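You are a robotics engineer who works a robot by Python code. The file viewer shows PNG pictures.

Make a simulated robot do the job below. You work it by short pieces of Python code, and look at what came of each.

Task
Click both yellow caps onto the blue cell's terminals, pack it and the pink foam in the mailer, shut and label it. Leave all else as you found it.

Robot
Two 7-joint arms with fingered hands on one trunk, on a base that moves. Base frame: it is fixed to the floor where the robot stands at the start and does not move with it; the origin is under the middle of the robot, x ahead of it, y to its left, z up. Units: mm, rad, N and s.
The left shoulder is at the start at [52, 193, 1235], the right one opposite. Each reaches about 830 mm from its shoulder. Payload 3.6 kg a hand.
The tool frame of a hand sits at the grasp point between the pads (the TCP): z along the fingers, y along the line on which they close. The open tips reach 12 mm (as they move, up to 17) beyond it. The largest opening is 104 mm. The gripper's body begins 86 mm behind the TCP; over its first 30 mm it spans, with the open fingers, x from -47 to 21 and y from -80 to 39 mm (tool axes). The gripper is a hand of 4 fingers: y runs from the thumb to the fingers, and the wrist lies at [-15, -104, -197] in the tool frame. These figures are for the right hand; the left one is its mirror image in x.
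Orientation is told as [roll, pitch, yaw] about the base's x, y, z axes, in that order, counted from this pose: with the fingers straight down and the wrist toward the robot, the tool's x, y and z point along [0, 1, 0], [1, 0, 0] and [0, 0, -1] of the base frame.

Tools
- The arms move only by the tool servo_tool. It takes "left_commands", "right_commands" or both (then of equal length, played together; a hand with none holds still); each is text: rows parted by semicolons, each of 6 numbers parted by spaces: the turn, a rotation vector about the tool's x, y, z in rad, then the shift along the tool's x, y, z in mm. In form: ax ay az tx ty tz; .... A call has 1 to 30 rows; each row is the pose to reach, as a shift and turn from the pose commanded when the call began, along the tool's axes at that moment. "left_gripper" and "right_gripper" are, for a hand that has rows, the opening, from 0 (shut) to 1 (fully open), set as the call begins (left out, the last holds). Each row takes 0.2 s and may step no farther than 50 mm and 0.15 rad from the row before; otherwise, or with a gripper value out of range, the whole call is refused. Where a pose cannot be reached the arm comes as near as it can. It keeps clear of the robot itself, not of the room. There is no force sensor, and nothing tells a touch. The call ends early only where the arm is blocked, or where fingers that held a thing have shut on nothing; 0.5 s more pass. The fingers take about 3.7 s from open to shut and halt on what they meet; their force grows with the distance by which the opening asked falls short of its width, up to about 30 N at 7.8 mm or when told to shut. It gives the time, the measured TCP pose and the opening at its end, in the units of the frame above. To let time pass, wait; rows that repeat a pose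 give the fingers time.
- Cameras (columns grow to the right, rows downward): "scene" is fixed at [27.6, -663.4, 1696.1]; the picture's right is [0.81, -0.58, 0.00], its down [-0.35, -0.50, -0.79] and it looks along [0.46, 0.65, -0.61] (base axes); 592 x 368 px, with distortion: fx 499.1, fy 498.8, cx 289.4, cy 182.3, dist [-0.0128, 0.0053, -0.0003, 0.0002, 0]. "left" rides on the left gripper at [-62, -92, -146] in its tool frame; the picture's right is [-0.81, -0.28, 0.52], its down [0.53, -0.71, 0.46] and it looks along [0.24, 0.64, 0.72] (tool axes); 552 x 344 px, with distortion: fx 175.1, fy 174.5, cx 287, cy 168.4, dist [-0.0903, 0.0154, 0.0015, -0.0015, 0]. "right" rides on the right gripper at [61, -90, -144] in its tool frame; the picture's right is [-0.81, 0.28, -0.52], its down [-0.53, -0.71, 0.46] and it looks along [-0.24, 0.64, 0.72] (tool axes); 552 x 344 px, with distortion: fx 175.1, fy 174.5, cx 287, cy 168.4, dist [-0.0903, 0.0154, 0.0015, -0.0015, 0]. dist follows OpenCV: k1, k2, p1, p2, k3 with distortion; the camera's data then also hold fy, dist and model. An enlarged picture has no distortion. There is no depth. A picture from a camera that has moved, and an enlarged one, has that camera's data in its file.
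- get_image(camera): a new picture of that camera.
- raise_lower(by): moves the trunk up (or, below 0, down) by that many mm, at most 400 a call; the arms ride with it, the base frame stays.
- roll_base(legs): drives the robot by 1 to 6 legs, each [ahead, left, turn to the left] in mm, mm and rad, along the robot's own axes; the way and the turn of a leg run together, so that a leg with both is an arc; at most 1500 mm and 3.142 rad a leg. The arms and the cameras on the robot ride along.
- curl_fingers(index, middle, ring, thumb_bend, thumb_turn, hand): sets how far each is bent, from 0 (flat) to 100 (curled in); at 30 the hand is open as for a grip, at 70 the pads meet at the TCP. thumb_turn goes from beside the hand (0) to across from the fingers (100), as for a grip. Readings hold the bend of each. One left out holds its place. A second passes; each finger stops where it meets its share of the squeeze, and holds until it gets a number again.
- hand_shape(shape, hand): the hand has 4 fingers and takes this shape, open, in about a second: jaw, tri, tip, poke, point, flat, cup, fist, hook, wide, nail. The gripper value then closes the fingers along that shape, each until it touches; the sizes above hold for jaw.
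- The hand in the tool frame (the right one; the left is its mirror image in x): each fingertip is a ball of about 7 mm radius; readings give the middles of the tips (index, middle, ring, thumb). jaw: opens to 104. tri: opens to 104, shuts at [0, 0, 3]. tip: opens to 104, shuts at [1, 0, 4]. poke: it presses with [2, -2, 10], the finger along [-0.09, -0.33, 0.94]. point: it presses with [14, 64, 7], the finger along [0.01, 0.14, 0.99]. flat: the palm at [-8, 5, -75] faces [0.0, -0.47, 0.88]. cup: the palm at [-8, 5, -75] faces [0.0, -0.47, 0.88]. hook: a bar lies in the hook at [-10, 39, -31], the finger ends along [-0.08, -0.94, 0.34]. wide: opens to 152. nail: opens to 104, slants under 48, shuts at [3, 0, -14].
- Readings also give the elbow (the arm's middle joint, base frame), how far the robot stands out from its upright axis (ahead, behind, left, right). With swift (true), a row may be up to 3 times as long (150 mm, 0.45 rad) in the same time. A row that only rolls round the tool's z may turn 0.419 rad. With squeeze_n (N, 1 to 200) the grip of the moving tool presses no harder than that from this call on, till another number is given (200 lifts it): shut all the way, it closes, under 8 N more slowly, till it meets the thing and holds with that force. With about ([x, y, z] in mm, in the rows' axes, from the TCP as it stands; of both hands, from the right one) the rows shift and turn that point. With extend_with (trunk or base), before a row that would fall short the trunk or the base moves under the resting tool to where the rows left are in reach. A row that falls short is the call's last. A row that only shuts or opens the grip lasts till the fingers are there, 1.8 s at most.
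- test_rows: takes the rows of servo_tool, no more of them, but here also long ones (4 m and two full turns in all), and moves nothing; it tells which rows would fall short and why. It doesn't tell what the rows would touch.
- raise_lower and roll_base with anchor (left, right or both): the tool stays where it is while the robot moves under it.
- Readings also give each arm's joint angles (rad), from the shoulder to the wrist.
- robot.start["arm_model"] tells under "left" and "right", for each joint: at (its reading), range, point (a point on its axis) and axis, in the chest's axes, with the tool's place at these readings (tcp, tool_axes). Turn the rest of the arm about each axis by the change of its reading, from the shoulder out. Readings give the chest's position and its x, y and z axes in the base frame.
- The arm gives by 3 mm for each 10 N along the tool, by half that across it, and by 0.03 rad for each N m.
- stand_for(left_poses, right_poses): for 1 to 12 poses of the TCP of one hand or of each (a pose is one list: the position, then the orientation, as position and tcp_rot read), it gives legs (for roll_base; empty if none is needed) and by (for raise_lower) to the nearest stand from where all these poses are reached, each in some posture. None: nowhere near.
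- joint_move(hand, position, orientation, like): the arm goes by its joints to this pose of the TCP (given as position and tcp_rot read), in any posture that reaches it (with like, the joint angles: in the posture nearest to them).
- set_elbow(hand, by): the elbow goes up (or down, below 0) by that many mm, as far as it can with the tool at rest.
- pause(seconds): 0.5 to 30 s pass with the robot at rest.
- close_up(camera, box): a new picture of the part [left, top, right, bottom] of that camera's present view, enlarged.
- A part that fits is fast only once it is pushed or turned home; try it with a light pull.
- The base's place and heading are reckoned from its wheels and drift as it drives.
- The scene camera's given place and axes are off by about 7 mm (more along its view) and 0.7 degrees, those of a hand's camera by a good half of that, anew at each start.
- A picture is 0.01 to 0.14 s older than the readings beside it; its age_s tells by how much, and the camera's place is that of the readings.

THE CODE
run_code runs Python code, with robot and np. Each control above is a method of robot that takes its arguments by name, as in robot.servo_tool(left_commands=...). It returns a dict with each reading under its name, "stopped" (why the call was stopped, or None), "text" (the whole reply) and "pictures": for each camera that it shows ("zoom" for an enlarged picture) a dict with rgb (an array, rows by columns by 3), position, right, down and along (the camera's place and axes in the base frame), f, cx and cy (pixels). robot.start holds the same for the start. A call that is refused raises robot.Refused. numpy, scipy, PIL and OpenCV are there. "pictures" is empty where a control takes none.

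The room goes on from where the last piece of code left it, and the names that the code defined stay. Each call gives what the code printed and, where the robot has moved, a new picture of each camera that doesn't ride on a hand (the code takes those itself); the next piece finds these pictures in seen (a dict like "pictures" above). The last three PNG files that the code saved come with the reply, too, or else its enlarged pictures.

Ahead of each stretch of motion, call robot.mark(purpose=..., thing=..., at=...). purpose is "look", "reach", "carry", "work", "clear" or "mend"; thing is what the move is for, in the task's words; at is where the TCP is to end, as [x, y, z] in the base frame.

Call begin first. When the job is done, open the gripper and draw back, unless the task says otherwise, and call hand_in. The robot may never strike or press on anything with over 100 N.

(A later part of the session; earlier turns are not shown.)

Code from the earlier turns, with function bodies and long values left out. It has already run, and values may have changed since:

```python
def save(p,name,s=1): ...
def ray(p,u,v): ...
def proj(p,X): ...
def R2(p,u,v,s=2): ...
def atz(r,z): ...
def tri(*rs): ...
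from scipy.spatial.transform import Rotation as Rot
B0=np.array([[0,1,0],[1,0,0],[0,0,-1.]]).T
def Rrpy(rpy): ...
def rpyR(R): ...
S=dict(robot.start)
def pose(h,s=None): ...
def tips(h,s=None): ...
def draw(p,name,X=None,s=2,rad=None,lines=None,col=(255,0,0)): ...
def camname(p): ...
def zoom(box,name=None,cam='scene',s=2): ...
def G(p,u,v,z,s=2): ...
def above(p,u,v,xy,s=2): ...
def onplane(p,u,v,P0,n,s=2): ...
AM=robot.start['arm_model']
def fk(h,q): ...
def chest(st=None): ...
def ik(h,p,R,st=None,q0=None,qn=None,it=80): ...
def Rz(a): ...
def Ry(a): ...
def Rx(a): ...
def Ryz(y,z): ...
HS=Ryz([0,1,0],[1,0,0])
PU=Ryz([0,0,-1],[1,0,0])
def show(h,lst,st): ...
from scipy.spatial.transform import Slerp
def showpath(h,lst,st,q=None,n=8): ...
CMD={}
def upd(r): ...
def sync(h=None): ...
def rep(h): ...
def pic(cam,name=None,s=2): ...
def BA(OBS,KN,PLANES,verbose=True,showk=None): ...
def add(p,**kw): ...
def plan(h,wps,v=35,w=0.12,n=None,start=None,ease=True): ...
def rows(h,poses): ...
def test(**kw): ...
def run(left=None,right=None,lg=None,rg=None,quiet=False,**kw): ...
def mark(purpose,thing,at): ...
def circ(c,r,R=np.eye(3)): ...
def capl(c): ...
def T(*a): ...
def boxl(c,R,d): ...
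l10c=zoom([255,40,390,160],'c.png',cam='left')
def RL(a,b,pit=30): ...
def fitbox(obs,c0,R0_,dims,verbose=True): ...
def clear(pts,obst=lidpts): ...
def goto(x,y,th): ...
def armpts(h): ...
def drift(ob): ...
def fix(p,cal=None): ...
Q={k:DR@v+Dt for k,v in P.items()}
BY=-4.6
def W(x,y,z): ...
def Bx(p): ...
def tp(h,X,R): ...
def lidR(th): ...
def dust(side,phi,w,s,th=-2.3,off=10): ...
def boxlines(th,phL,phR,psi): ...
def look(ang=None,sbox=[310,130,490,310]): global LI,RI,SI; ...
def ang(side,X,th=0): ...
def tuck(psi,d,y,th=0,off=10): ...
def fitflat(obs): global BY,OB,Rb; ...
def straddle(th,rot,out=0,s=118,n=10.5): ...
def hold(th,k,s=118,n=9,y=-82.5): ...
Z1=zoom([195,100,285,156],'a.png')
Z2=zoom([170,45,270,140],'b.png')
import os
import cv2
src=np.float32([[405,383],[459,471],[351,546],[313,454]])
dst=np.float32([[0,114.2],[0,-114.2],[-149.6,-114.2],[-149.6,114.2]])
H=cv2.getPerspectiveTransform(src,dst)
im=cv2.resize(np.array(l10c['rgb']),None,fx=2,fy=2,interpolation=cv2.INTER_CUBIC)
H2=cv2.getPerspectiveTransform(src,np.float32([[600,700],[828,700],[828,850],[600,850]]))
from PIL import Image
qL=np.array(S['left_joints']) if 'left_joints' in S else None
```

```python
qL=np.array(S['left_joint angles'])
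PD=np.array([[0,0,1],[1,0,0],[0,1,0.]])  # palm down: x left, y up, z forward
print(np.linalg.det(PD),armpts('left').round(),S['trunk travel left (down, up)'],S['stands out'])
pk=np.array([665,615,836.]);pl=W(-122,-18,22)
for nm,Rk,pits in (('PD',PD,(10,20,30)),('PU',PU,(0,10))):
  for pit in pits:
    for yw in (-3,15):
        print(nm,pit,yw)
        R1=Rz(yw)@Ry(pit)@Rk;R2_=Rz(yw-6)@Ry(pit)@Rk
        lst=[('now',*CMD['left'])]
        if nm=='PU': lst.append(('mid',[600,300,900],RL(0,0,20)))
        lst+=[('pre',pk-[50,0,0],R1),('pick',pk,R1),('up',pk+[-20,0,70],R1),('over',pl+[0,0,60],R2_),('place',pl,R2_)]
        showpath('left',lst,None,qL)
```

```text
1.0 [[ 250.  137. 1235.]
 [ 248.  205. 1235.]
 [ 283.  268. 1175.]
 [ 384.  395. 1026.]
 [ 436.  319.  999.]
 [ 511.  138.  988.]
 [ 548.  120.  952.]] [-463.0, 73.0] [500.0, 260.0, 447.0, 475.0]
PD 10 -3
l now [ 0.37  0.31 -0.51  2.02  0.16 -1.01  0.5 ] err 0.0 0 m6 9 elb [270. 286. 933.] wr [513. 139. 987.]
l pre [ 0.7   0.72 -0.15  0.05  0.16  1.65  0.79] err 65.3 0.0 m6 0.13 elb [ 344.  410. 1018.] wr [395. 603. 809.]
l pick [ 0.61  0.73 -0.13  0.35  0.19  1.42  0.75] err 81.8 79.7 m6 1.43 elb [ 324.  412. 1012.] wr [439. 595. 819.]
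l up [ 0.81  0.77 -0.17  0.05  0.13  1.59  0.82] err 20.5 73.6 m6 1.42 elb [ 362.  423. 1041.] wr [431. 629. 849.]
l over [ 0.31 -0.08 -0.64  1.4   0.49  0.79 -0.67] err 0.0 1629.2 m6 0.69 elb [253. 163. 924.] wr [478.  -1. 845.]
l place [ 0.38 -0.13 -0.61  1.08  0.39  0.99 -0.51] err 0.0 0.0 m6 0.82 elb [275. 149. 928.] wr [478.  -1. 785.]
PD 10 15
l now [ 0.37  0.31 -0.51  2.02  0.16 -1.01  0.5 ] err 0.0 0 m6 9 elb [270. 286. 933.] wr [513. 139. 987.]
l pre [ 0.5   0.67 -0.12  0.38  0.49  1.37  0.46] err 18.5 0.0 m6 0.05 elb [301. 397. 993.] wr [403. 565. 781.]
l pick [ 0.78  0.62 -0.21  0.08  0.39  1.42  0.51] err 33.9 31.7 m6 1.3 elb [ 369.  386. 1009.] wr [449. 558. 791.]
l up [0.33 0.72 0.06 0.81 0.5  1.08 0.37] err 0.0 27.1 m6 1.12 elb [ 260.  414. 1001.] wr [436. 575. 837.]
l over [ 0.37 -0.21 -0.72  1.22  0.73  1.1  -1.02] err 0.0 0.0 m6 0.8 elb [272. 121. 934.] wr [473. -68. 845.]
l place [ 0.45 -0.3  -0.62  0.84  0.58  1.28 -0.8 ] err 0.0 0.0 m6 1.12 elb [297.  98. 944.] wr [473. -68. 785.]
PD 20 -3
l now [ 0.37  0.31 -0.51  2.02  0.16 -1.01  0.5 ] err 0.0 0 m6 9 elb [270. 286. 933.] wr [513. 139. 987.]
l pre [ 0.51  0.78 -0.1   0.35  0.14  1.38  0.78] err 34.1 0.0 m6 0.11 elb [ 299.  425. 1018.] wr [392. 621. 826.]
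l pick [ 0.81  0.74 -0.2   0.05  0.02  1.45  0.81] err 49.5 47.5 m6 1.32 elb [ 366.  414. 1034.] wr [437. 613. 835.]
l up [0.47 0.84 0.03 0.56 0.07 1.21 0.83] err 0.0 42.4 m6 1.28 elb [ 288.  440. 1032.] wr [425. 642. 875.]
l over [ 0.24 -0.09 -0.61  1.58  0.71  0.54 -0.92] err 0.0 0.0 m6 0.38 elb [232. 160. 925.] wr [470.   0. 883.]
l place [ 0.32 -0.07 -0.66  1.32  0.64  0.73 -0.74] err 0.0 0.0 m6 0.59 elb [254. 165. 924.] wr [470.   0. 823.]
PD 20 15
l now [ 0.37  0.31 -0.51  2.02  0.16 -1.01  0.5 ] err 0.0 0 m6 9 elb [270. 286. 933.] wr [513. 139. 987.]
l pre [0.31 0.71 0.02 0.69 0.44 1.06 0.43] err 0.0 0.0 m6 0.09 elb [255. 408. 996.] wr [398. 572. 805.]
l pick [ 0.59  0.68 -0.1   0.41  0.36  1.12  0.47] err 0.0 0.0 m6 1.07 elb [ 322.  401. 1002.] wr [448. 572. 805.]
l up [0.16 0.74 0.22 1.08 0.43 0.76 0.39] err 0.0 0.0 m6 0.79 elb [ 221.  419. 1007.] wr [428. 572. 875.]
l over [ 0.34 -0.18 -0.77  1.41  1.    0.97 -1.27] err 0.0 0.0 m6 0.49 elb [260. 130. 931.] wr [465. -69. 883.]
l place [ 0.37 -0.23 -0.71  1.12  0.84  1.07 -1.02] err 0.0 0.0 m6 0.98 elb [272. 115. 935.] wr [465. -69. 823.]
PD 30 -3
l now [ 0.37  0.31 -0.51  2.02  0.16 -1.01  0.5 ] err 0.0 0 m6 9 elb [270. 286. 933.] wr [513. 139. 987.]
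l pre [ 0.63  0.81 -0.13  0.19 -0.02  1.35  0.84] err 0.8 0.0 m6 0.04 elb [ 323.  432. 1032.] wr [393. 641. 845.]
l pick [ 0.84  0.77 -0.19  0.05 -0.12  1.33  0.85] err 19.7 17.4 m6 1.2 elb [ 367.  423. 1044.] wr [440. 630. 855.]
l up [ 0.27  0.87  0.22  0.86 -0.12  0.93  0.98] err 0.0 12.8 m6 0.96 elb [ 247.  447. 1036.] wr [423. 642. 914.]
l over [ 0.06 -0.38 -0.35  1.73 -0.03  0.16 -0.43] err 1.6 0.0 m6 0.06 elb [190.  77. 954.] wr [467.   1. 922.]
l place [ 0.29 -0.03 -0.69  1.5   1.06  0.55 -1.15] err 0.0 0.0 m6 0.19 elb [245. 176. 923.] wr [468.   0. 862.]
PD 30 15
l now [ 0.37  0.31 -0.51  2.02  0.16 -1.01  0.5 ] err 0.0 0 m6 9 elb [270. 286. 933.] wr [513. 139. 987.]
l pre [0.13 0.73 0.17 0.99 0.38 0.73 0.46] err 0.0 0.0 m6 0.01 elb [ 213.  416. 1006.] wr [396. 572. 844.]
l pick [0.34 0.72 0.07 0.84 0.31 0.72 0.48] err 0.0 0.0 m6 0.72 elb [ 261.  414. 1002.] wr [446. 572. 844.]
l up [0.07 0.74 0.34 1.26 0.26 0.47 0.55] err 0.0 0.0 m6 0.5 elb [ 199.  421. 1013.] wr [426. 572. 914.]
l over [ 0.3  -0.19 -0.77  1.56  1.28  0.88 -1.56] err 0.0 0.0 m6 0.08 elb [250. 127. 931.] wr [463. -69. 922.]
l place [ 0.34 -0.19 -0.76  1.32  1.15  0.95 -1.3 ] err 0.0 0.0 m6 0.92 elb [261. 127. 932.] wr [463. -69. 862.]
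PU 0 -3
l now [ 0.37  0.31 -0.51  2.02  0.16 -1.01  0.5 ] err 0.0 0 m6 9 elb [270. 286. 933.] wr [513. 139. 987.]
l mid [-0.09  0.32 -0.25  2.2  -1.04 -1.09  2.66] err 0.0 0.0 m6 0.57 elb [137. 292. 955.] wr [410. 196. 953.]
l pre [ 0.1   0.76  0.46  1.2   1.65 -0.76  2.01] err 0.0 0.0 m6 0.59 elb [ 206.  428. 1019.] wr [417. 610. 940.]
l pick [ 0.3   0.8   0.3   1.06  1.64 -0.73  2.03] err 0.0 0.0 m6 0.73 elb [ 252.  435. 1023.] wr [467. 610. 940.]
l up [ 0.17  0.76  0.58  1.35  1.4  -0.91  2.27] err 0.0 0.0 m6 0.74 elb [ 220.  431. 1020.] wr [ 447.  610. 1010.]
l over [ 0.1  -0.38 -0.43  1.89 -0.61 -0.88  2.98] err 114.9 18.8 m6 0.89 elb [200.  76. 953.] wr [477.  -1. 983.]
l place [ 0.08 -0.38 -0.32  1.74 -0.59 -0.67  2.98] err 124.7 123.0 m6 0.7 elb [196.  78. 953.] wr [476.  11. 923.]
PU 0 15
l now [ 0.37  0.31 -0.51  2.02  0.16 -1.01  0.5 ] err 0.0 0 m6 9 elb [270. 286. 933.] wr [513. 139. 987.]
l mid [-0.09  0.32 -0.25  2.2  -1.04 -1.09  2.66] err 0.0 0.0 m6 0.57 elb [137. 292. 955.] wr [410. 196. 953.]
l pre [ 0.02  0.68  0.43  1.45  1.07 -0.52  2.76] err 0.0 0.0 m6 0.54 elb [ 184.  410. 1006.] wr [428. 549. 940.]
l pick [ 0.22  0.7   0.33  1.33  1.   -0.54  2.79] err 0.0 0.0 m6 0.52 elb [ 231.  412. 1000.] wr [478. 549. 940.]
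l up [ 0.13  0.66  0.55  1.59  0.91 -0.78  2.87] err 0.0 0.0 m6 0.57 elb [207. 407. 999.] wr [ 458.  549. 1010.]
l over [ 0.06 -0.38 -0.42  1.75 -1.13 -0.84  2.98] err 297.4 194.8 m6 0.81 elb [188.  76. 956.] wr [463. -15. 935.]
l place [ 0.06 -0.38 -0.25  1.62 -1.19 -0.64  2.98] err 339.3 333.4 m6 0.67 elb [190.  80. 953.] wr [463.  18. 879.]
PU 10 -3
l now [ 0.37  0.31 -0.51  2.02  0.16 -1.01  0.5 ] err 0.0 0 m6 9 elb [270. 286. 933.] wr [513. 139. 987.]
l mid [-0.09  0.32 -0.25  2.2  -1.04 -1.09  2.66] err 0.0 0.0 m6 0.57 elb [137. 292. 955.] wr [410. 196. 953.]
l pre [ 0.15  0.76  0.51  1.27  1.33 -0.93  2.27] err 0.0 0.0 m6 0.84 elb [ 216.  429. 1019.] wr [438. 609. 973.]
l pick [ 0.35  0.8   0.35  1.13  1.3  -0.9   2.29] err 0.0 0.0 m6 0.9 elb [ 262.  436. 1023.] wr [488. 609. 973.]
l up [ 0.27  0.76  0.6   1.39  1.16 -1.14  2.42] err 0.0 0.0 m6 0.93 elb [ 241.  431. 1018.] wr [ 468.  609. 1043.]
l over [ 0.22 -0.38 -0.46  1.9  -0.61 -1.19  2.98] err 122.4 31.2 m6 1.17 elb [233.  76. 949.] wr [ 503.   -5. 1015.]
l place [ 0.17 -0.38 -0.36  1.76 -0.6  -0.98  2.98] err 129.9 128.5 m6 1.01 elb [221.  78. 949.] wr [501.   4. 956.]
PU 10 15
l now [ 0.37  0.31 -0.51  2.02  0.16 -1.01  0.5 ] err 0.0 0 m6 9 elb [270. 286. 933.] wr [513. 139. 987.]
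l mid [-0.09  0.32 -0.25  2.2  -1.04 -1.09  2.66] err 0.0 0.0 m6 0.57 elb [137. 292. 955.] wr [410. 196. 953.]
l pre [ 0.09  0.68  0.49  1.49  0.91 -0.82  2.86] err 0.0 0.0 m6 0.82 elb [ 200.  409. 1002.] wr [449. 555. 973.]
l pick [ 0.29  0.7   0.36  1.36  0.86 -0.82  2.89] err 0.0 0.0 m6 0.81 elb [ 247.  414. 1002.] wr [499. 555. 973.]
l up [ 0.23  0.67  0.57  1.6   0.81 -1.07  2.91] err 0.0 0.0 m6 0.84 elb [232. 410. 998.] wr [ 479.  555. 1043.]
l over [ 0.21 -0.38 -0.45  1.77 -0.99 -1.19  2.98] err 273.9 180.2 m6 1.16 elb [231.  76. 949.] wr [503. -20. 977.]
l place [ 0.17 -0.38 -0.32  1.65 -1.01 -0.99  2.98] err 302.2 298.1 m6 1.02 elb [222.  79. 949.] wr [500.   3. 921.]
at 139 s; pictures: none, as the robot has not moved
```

```python
LY=-3.3;LF=np.array([653.2,615.4,835.6]);uL=Rz(LY)@np.array([1,0,0.])
RK=Rz(LY)@Ry(15)@PD
PK=LF+12*uL-RK@np.array([0,0,3.])
RPl=Rz(BY)@Ry(23)@PD;PPl=W(-121,-18,38)
def rpy(R): return Rot.from_matrix(R@B0.T).as_euler('xyz')
print(rpy(CMD['left'][1]),S['left_tcp_rot'])
print(robot.stand_for(left_poses=[[*map(float,PK),*map(float,rpy(RK))],[*map(float,PPl),*map(float,rpy(RPl))]])['text'])
DZ=130
pre=PK-70*uL+[0,0,DZ+10]
p0,R0_=CMD['left']
sl=Slerp([0,1],Rot.from_matrix([R0_,RK]))
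Lp=plan('left',[(p0+[-4,2,30],R0_),([612,170,925],sl(0.3).as_matrix()),(pre,RK)],v=42)
RW=Rz(BY+65)@B0
pr=CMD['right'][0]
Rp=plan('right',[(pr+[0,0,30],None),(W(-75,-125,70),RW)],v=35)
print(len(Lp),len(Rp))
Rp+= [Rp[-1]]*(len(Lp)-len(Rp))
test(left=Lp,right=Rp)
x,y,th=S['robot x, y, heading']
showpath('left',[('pre',PK-70*uL,RK),('pick',PK,RK),('up',PK+[-20,0,70],RK),('over',PPl+[0,0,40],RPl),('place',PPl,RPl)],(x,y,th,-DZ),np.array([0.3,0.7,0,1,0.2,1,0.7]))
```

```text
[-0.262 -0.175 -0.163] [-0.266, -0.175, -0.164]
legs: []
by: -300.0
17 9
every row is in reach
left fingertips at the last pose, as now bent (base frame): [[606.0, 605.0, 1037.0], [534.0, 632.0, 984.0], [530.0, 648.0, 984.0], [572.0, 602.0, 1013.0]]
right fingertips at the last pose, as now bent (base frame): [[732.0, -140.0, 897.0], [720.0, -171.0, 949.0], [733.0, -183.0, 957.0], [699.0, -188.0, 899.0]]
l pre [0.05 0.87 0.34 0.98 0.2  1.11 0.83] err 0.0 0 m6 9 elb [203. 452. 914.] wr [376. 646. 787.]
l pick [0.37 0.86 0.18 0.81 0.08 1.08 0.86] err 0.0 0.0 m6 1.08 elb [267. 449. 906.] wr [446. 642. 787.]
l up [ 0.13  0.84  0.52  1.18 -0.09  0.87  1.05] err 0.0 0.0 m6 0.89 elb [216. 449. 908.] wr [426. 642. 857.]
l over [ 0.37 -0.02 -0.77  2.01 -1.34 -0.57  1.12] err 0.0 0.0 m6 0.05 elb [267. 183. 794.] wr [470.   1. 891.]
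l place [ 0.34  0.01 -0.76  1.9  -1.56 -0.55  1.39] err 0.0 0.0 m6 0.55 elb [258. 190. 793.] wr [470.   1. 851.]
at 139 s; pictures: scene
```

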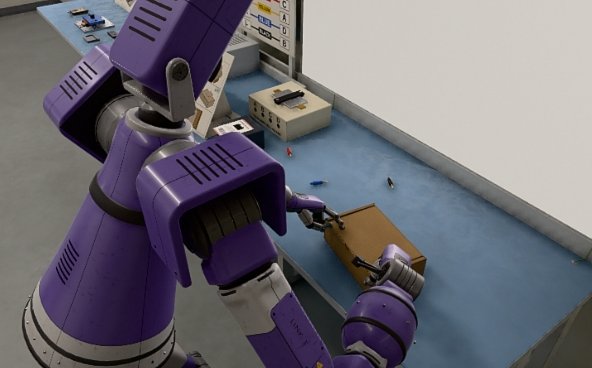

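```python
DZ=150
pre=PK-70*uL+[0,0,DZ+10]
Lp=plan('left',[(p0+[-4,2,30],R0_),([612,170,930],sl(0.3).as_matrix()),(pre,RK)],v=42)
Rp=plan('right',[(pr+[0,0,22],None)],n=4)
mark('reach','label',pre)
run(left=Lp,right=Rp)
print([Bx(x).round(1) for x in tips('right')][0])
LI=pic('left','a.png');b=zoom([180,100,320,250],'b.png','right');c=zoom([315,190,435,300],'c.png')
```

```text
{"left joints allow a turn about the tool's z of": [4.363, -4.189], "right joints allow a turn about the tool's z of": [1.571, -3.142]}
left pos [590.9 618.5 996.9] rpy [  0.4 -74.8  -3.9] dev [-1.5 -0.4  0.5] [ 0.1  0.2 -0.2] gap 96.0 q [0.003, 0.826, 0.524, 1.101, 0.024, 1.026, 0.96] stop None t 143.8
   tips [[-12.5, 63.4, -0.6], [10.1, -6.7, -57.7], [23.8, -9.2, -63.2], [-18.5, 30.9, -27.1]] bend [29.0, 100.0, 100.0, 99.0, 87.0] elb [188.7, 443.9, 1040.9]
right pos [ 654.8 -126.   855.7] rpy [26.4 -9.  21.1] dev [ 2.   0.4 -1.8] [0.1 0.1 0.2] gap 44.3 q [0.415, 0.766, -0.312, 1.918, 1.108, -0.806, 0.115] stop None t 143.8
   tips [[-0.4, 29.0, 4.2], [-7.8, -4.1, -46.4], [-24.7, -7.2, -54.8], [-0.1, -29.6, 3.2]] bend [53.0, 93.0, 95.0, 53.0, 100.0] elb [306.5, -387.9, 1003.6]
[-115.5  -82.6   24.3]
at 144 s; pictures: scene, a.png, b.png, c.png
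```

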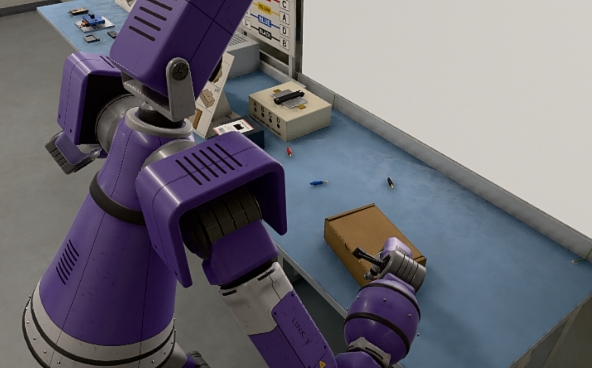

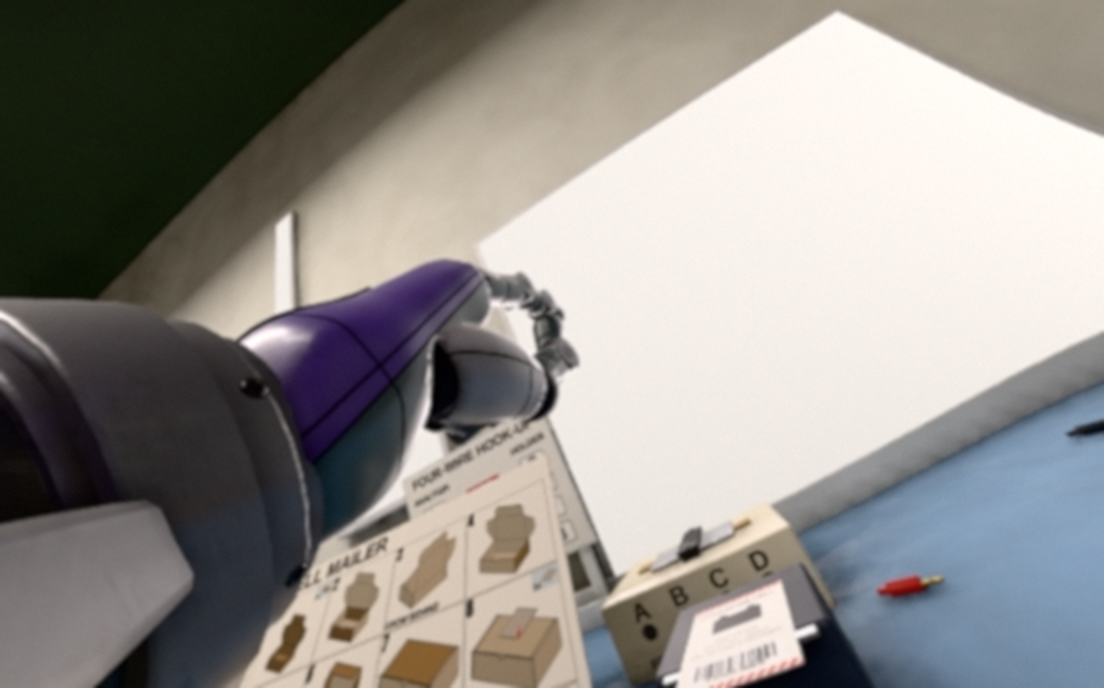

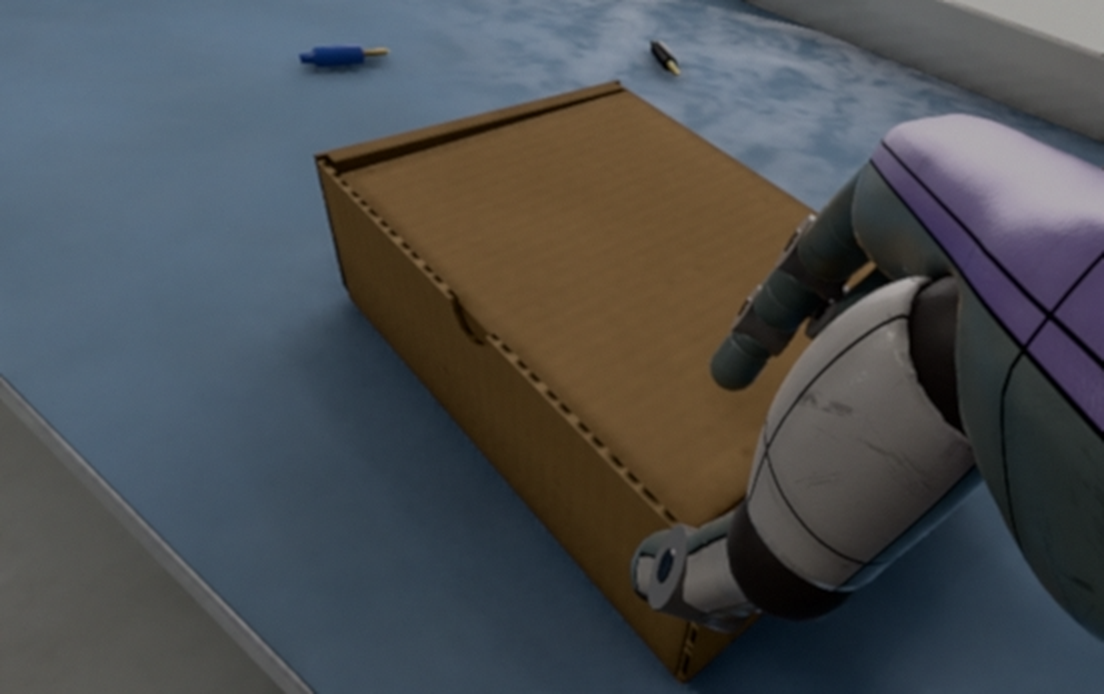

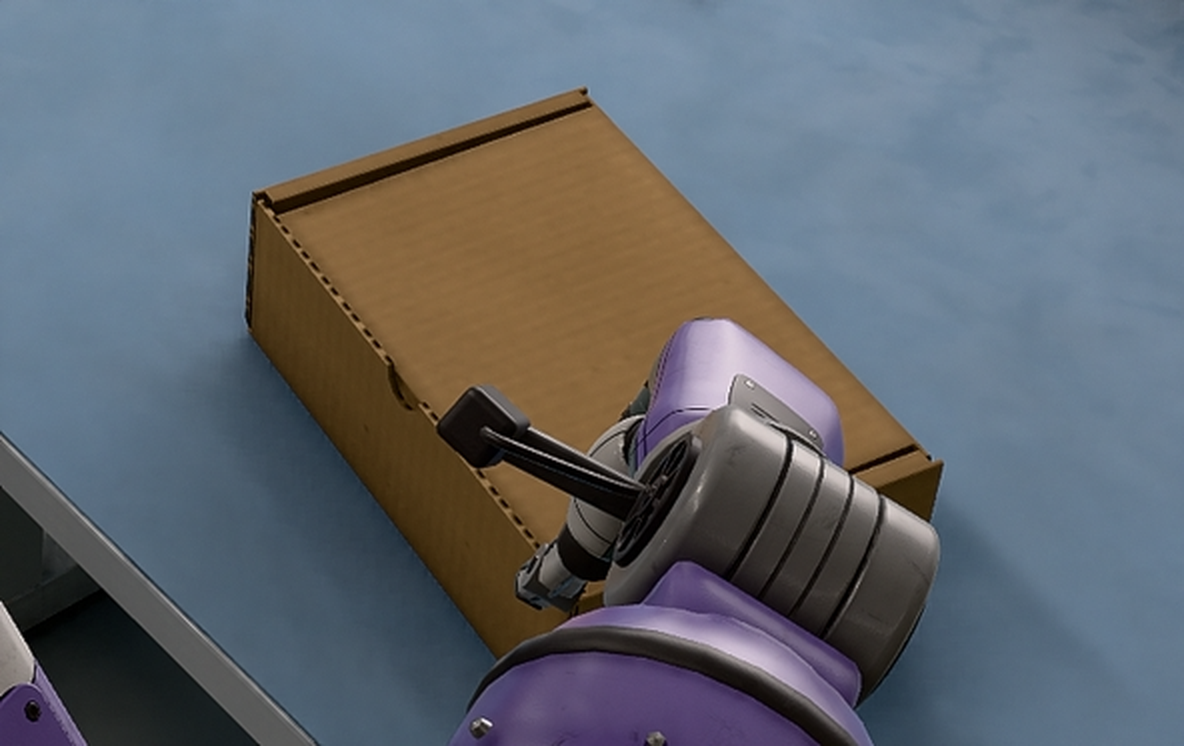

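```python
Lhi=zoom([320,275,430,344],None,'left')
mark('reach','label',pre)
upd(robot.hand_shape(shape='tri',hand='left'));rep('left')
Rp=plan('right',[(W(-75,-125,75),RW)],v=35)
mark('clear','mailer lid',Rp[-1][0])
run(left=[CMD['left']]*len(Rp),right=Rp,lg=0.4)
mark('reach','label',pre-[0,0,DZ])
r=upd(robot.raise_lower(by=-DZ,anchor='right'));print(r['stopped']);rep('left');rep('right');sync()
print(S['chest position'],S['chest axes'],S['stands out'])
LI=pic('left','a.png');save(Lhi,'b.png',2)
```

```text
left pos [590.4 618.9 996.9] rpy [  0.5 -74.9  -3.9] dev [-2.  -0.   0.5] [ 0.1  0.  -0.2] gap 92.6 q [0.0, 0.826, 0.525, 1.103, 0.024, 1.025, 0.96] stop None t 144.7
   tips [[-9.5, 59.4, 2.6], [8.6, 50.5, 4.1], [24.6, -7.8, -55.6], [-1.1, -55.4, 3.8]] bend [31.0, 36.0, 95.0, 33.0, 96.0] elb [190.9, 441.2, 1039.8]
{"left joints allow a turn about the tool's z of": [4.363, -4.189], "right joints allow a turn about the tool's z of": [2.793, -2.618]}
left pos [590.4 618.9 996.7] rpy [  0.3 -74.8  -3.7] dev [-2.  -0.   0.3] [ 0.1  0.2 -0.1] gap 42.1 q [0.0, 0.826, 0.525, 1.103, 0.024, 1.025, 0.96] stop None t 146.9
   tips [[-9.7, 28.1, 4.4], [8.9, 27.7, 3.1], [24.6, -7.8, -55.6], [-0.2, -29.1, 2.8]] bend [54.0, 54.0, 95.0, 53.0, 100.0] elb [190.9, 441.2, 1039.8]
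right pos [ 716.6 -162.1  906.5] rpy [ 0.   0.1 55.7] dev [ 2.   0.3 -0.5] [-0.   0.   0.1] gap 44.3 q [0.946, 0.785, -0.559, 1.716, 1.22, -1.215, -0.452] stop None t 146.9
   tips [[-0.4, 29.0, 4.2], [-7.8, -4.1, -46.4], [-24.7, -7.2, -54.8], [-0.1, -29.6, 3.2]] bend [52.0, 93.0, 95.0, 53.0, 100.0] elb [415.0, -382.6, 1050.9]
None
left pos [591.2 620.5 846.5] rpy [ -0.9 -75.1  -2.6] dev [  -1.2    1.6 -149.9] [-0.2 -0.1 -0.1] gap 42.0 q [0.049, 0.846, 0.55, 1.168, 0.169, 1.051, 0.899] stop None t 149.7
   tips [[-9.7, 28.1, 4.4], [8.9, 27.7, 3.1], [24.6, -7.8, -55.6], [-0.2, -29.1, 2.8]] bend [54.0, 54.0, 95.0, 53.0, 100.0] elb [191.5, 446.9, 901.3]
right pos [ 715.7 -162.3  906.5] rpy [ 0.  -0.1 55.6] dev [ 1.1  0.1 -0.5] [ 0. -0. -0.] gap 44.3 q [1.367, 0.859, -0.424, 1.955, 1.375, -1.538, -0.195] stop None t 149.7
   tips [[-0.4, 29.0, 4.2], [-7.8, -4.1, -46.4], [-24.7, -7.2, -54.8], [-0.1, -29.6, 3.2]] bend [52.0, 93.0, 95.0, 53.0, 100.0] elb [469.2, -397.8, 951.0]
[269.6, 14.5, 1093.4] [[0.8323, 0.0287, -0.5536], [-0.0345, 0.9994, 0.0], [0.5533, 0.0191, 0.8328]] [563.0, 282.0, 683.0, 500.0]
at 150 s; pictures: scene, a.png, b.png
```

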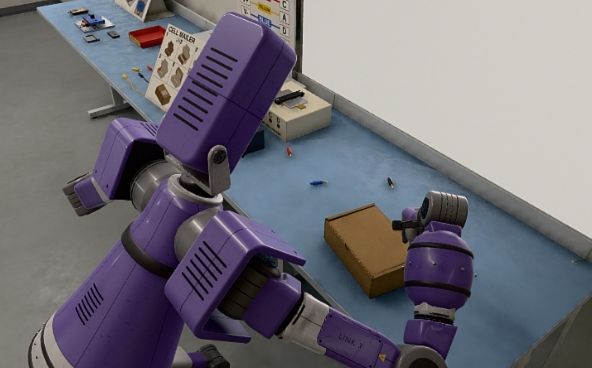

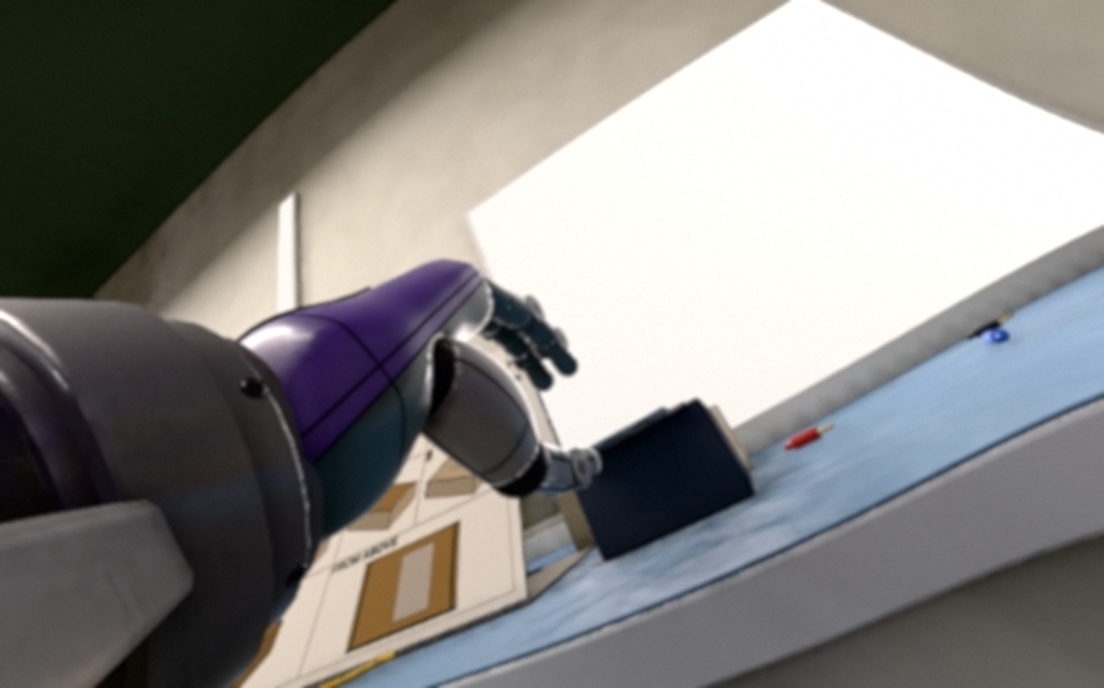

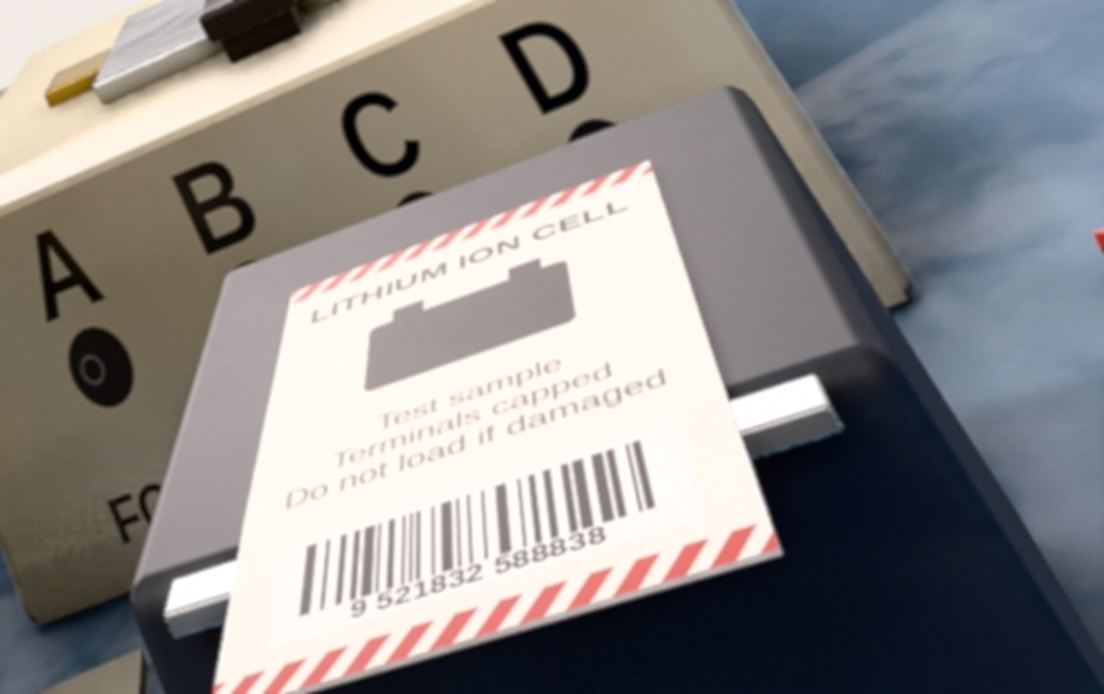

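```python
Llo=zoom([275,185,370,245],'a.png','left');Lcard=zoom([150,250,260,330],'b.png','left');SB=zoom([315,190,435,305],'c.png')
```

```text
at 150 s; pictures: a.png, b.png, c.png
```

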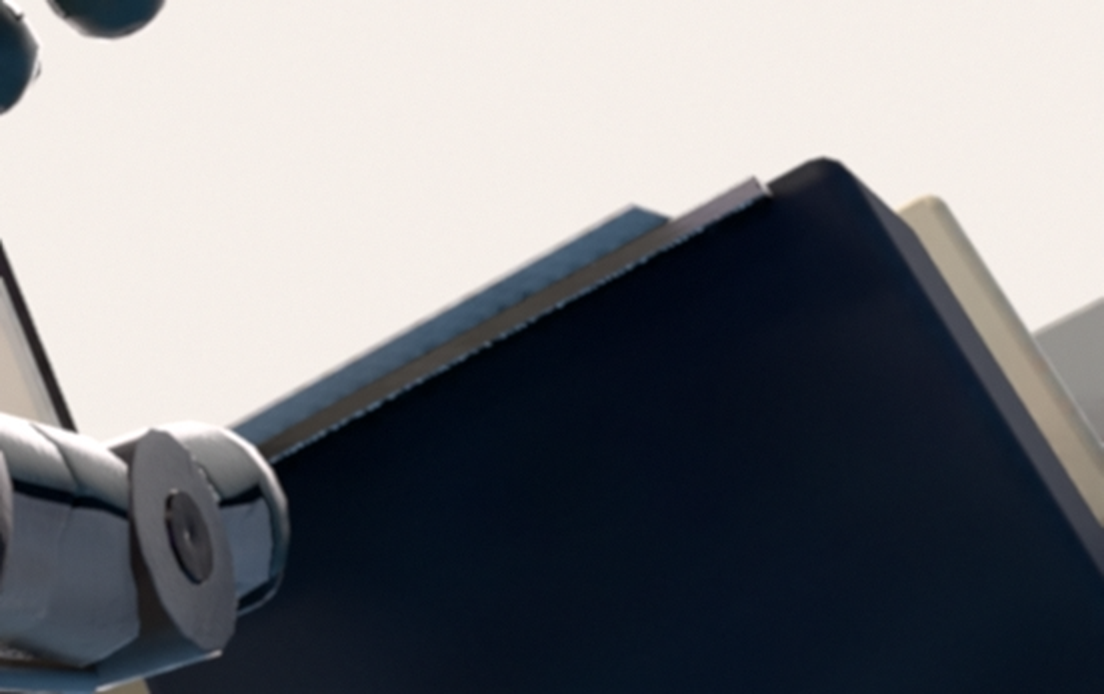

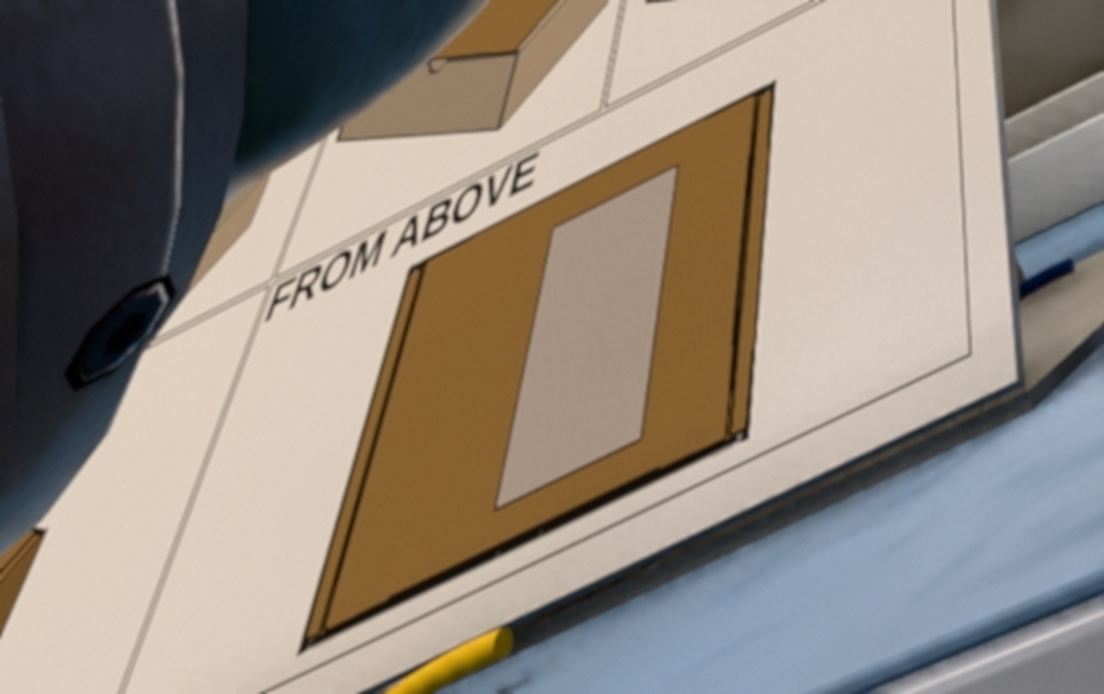

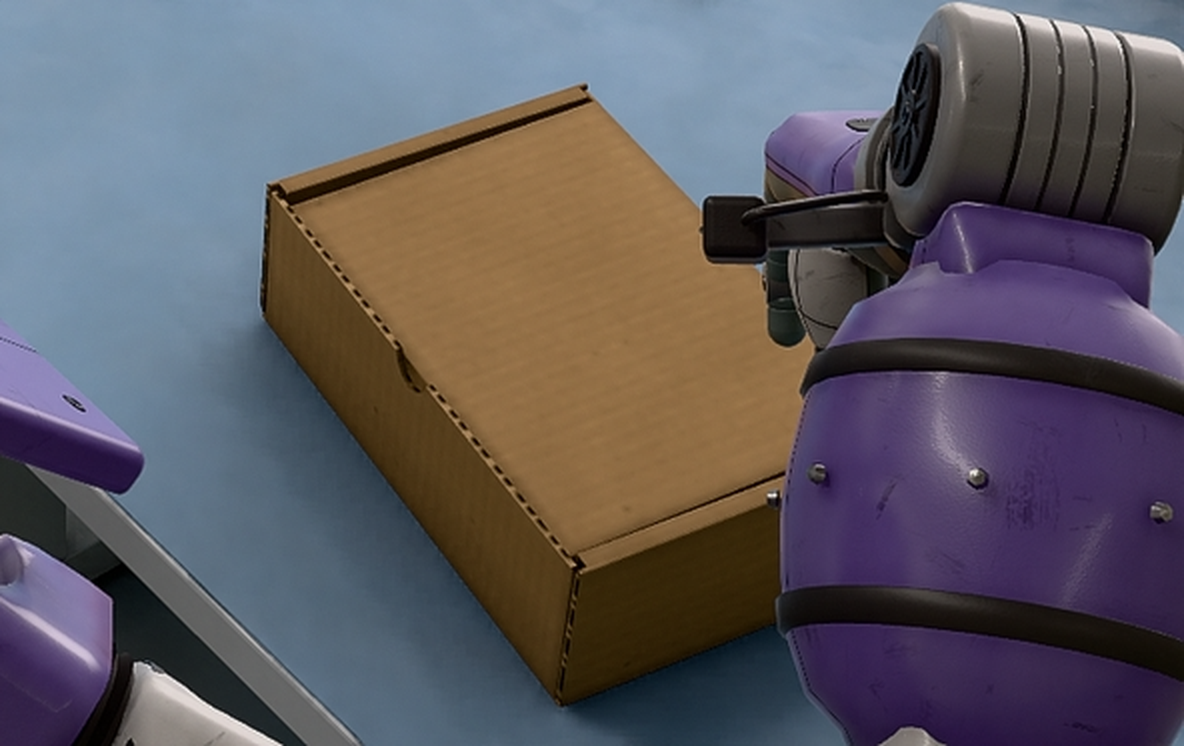

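```python
src=np.float32([[411,268],[775,81],[747,437],[301,653]])
H=cv2.getPerspectiveTransform(src,dst)
print(cv2.perspectiveTransform(np.float32([[[552,229],[678,165],[641,438],[495,510]]]),H))
fr=T((Lhi,783,553),(Llo,634,205));print('FR',fr)
print('peel FR',T((Lhi,829,402),(Llo,755,176)))
z=fr[0][2]
for nm,uv in dict(BL=(292,294),BR=(650,161),FR=(782,551),Fmid=(320,688),Lmid=(213,692),peelL=(164,617)).items():print(nm,G(Lhi,*uv,z))
print('BL',T((Lhi,292,294),(Z1,636,257)),'BR',T((Lhi,650,161),(Z1,773,386)))
print(tips('left'))
draw(fix(LI),'a.png',list(tips('left')),rad=7)
draw(fix(SB),'b.png',lines=[[a+(b-a)*t for a,b in zip(l_[:-1],l_[1:]) for t in np.linspace(0,1,6)] for l_ in boxlines(90,90,90,90)])
```

```text
[[[ -18.04    19.11 ]
  [ -18.229  -57.823]
  [-131.132  -57.852]
  [-131.382   18.437]]]
FR (array([652.489, 578.054, 834.035]), [0.1, 0.1])
peel FR (array([677.112, 564.919, 834.238]), [0.2, 0.2])
BL [773.309 648.666 834.035]
BR [769.86  571.888 834.035]
FR [652.884 577.948 834.035]
Fmid [655.55  638.271 834.035]
Lmid [661.537 654.349 834.035]
peelL [681.409 664.764 834.035]
BL (array([770.512, 647.933, 834.861]), [0.1, 0.1]) BR (array([764.928, 571.663, 835.502]), [0.1, 0.1])
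[[602.079 610.235 872.564]
 [601.828 628.883 872.44 ]
 [537.025 648.397 853.148]
 [586.421 620.473 817.658]]
at 150 s; pictures: a.png, b.png
```

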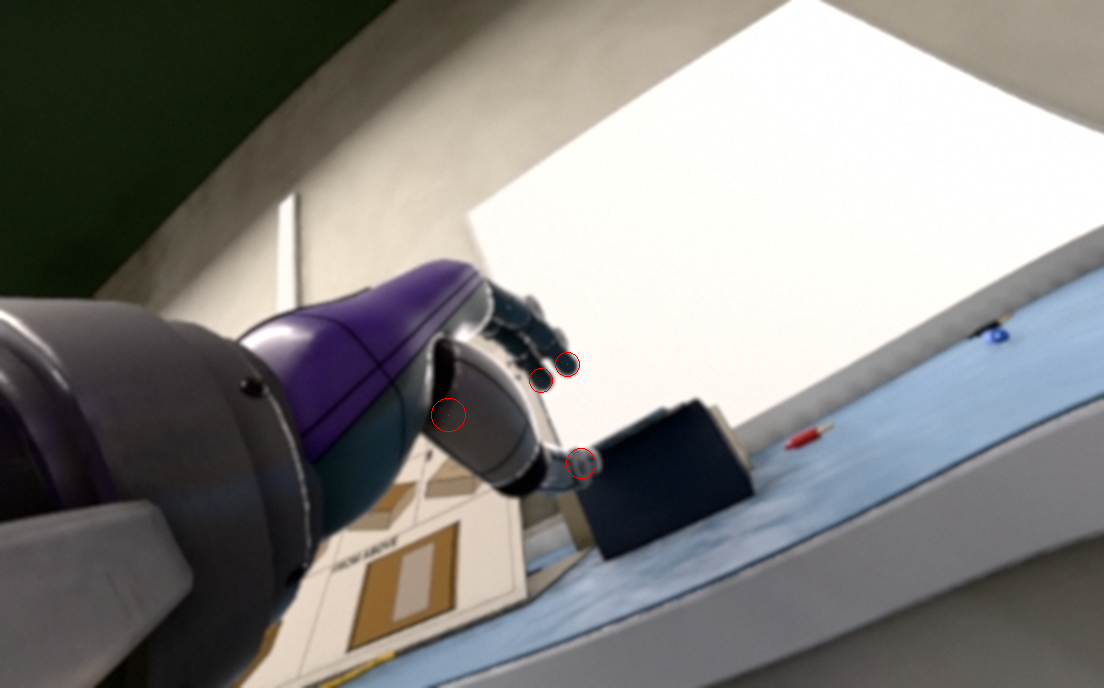

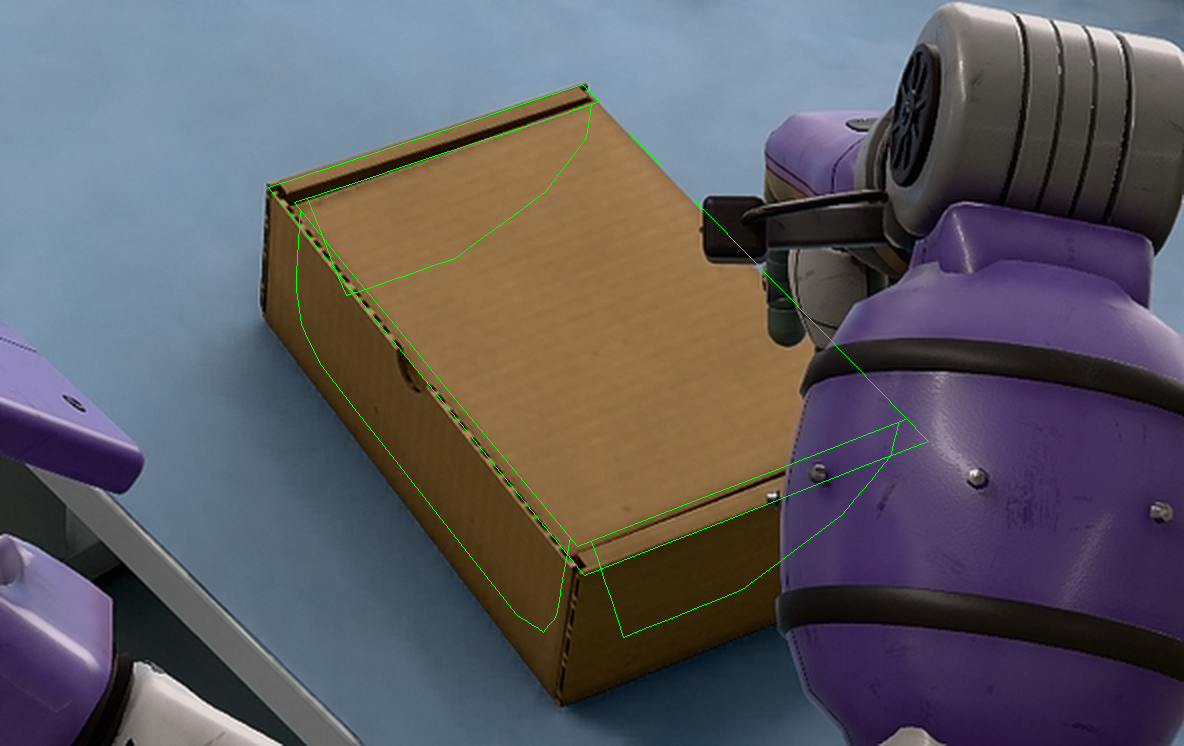

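```python
LY=-3.1;LF=np.array([654.5,616.0,834.5]);uL=Rz(LY)@np.array([1,0,0.])
RK=Rz(LY)@Ry(15)@PD
PK=LF+13*uL-RK@np.array([0,0,3.3])+[0,0,0.5]
Lp=plan('left',[(PK-25*uL+[0,0,1],RK),(PK,RK)],v=18)
test(left=Lp)
mark('reach','label',PK)
run(left=Lp,lg=0.2)
print(tips('left'))
Lg=zoom([240,160,350,260],'a.png','left');draw(fix(Lg),'a.png',list(tips('left')),rad=7)
RI=pic('right','b.png')
```

```text
every row is in reach
left fingertips at the last pose, as now bent (base frame): [[675.0, 605.0, 861.0], [676.0, 623.0, 861.0], [611.0, 642.0, 843.0], [660.0, 614.0, 806.0]]
{"left joints allow a turn about the tool's z of": [4.189, -4.363]}
left pos [666.  615.3 836.1] rpy [  0.3 -74.8  -3.3] dev [ 1.7 -0.2  0.2] [0.1 0.2 0.2] gap 20.3 q [0.354, 0.878, 0.332, 1.026, 0.122, 0.995, 0.869] stop None t 151.4
   tips [[-9.5, 17.3, 3.7], [8.8, 18.8, 3.5], [24.6, -7.8, -55.6], [-0.3, -18.2, 2.6]] bend [62.0, 62.0, 95.0, 62.0, 100.0] elb [256.3, 455.3, 887.6]
[[673.616 605.372 851.806]
 [674.754 623.636 853.334]
 [611.635 642.708 843.217]
 [663.717 615.145 817.856]]
at 151 s; pictures: scene, a.png, b.png
```

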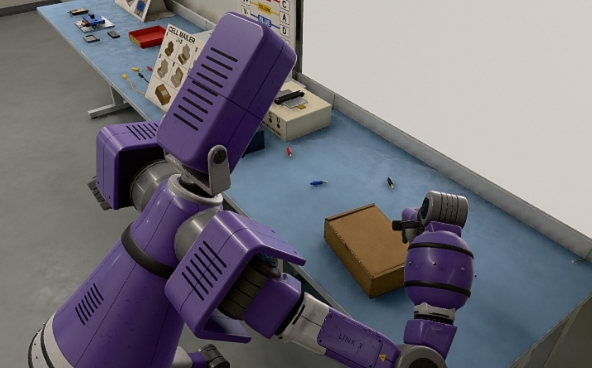

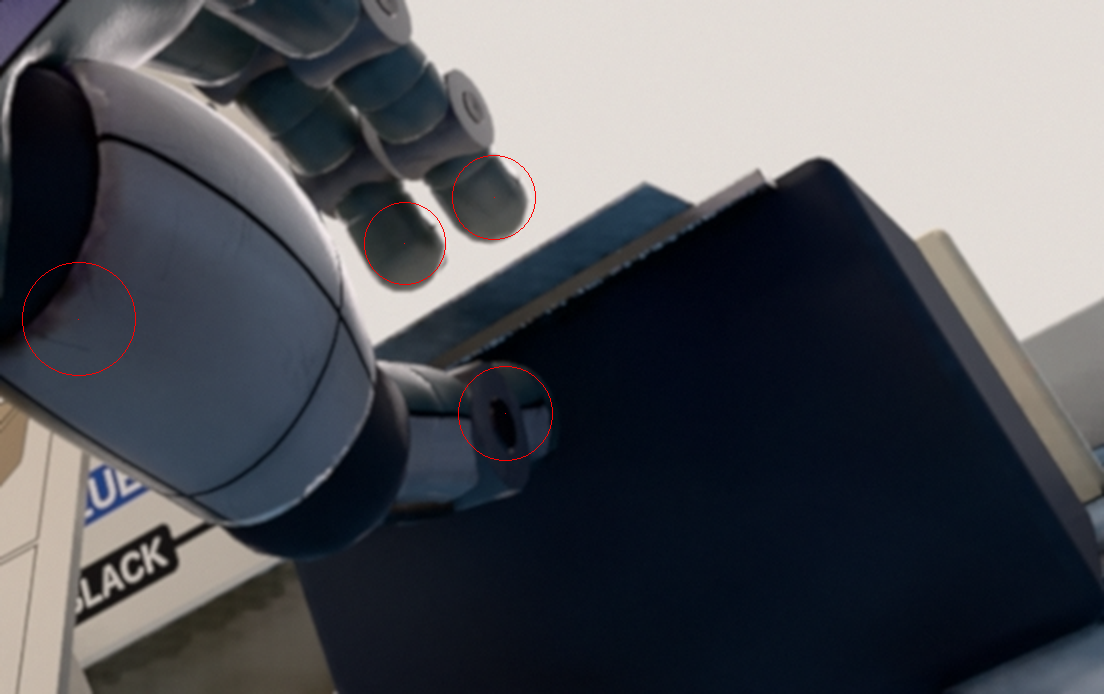

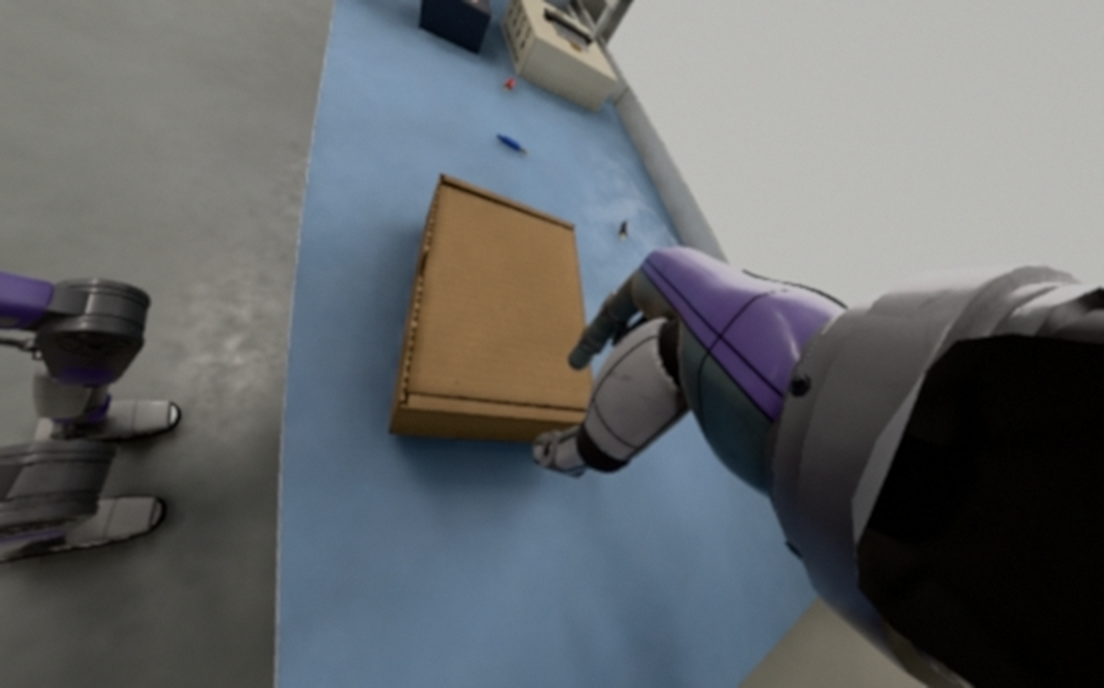

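```python
print(T((Lhi,783,553),(Llo,634,205),(Lg,644,181)))
mark('reach','label',PK)
r=run(left=[CMD['left']],lg=0,squeeze_n=12)
print(r['text'][:900])
print(tips('left'))
Lg2=zoom([240,160,350,260],'a.png','left')
```

```text
(array([651.929, 578.137, 834.213]), [0.3, 0.3, 0.3])
{"left joints allow a turn about the tool's z of": [4.189, -4.363]}
left pos [666.  615.2 835.9] rpy [  0.3 -74.8  -3.3] dev [ 1.7 -0.3  0. ] [0.1 0.2 0.2] gap 0.1 q [0.356, 0.878, 0.332, 1.025, 0.122, 0.995, 0.869] stop None t 152.8
   tips [[-9.1, 4.7, 4.0], [9.1, 4.9, 2.8], [25.6, -7.0, -57.1], [-0.4, -7.2, 3.2]] bend [70.0, 71.0, 96.0, 71.0, 100.0] elb [256.3, 455.3, 887.6]
clock: 152.8
left_position: [666.0, 615.2, 835.9]
left_tcp_rot: [0.006, -1.305, -0.057]
left_finger_gap: 0.1
left_shape: tri
left_bend: [70.0, 71.0, 96.0, 71.0, 100.0]
left_fingertips: [[-9.1, 4.7, 4.0], [9.1, 4.9, 2.8], [25.6, -7.0, -57.1], [-0.4, -7.2, 3.2]]
left_joint angles: [0.356, 0.878, 0.332, 1.025, 0.122, 0.995, 0.869]
left_elbow: [256.3, 455.3, 887.6]
right_position: [716.3, -162.2, 906.1]
right_tcp_rot: [0.002, -0.001, 0.971]
right_finger_gap: 44.3
right_shape: tip
right_bend: [52.0, 93.0, 95.0, 53.0, 100.0]
right_fingertips: [[-0.4, 29.0, 4.2], [-7.8, -4.1, -46.4], [-24.7, -7.2, -54.8], [-0.1, -29.6, 3.2]]
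right_joint angles: [1.365, 0.859, -0.424, 1.953, 1.375, -1.536, -0.197]
right_elbow: [469.2, -397.8, 951.0]
left joints allow a turn about the tool's z of: [4.189, -4.363]
trunk travel left (down, up): [-313.0, 223.0]
robot x, y, heading: [201.3, 14.5, 0.031]
stands out: [
[[670.621 605.846 839.37 ]
 [670.449 624.078 839.907]
 [610.451 643.668 844.185]
 [667.175 614.752 828.112]]
at 153 s; pictures: scene, a.png
```

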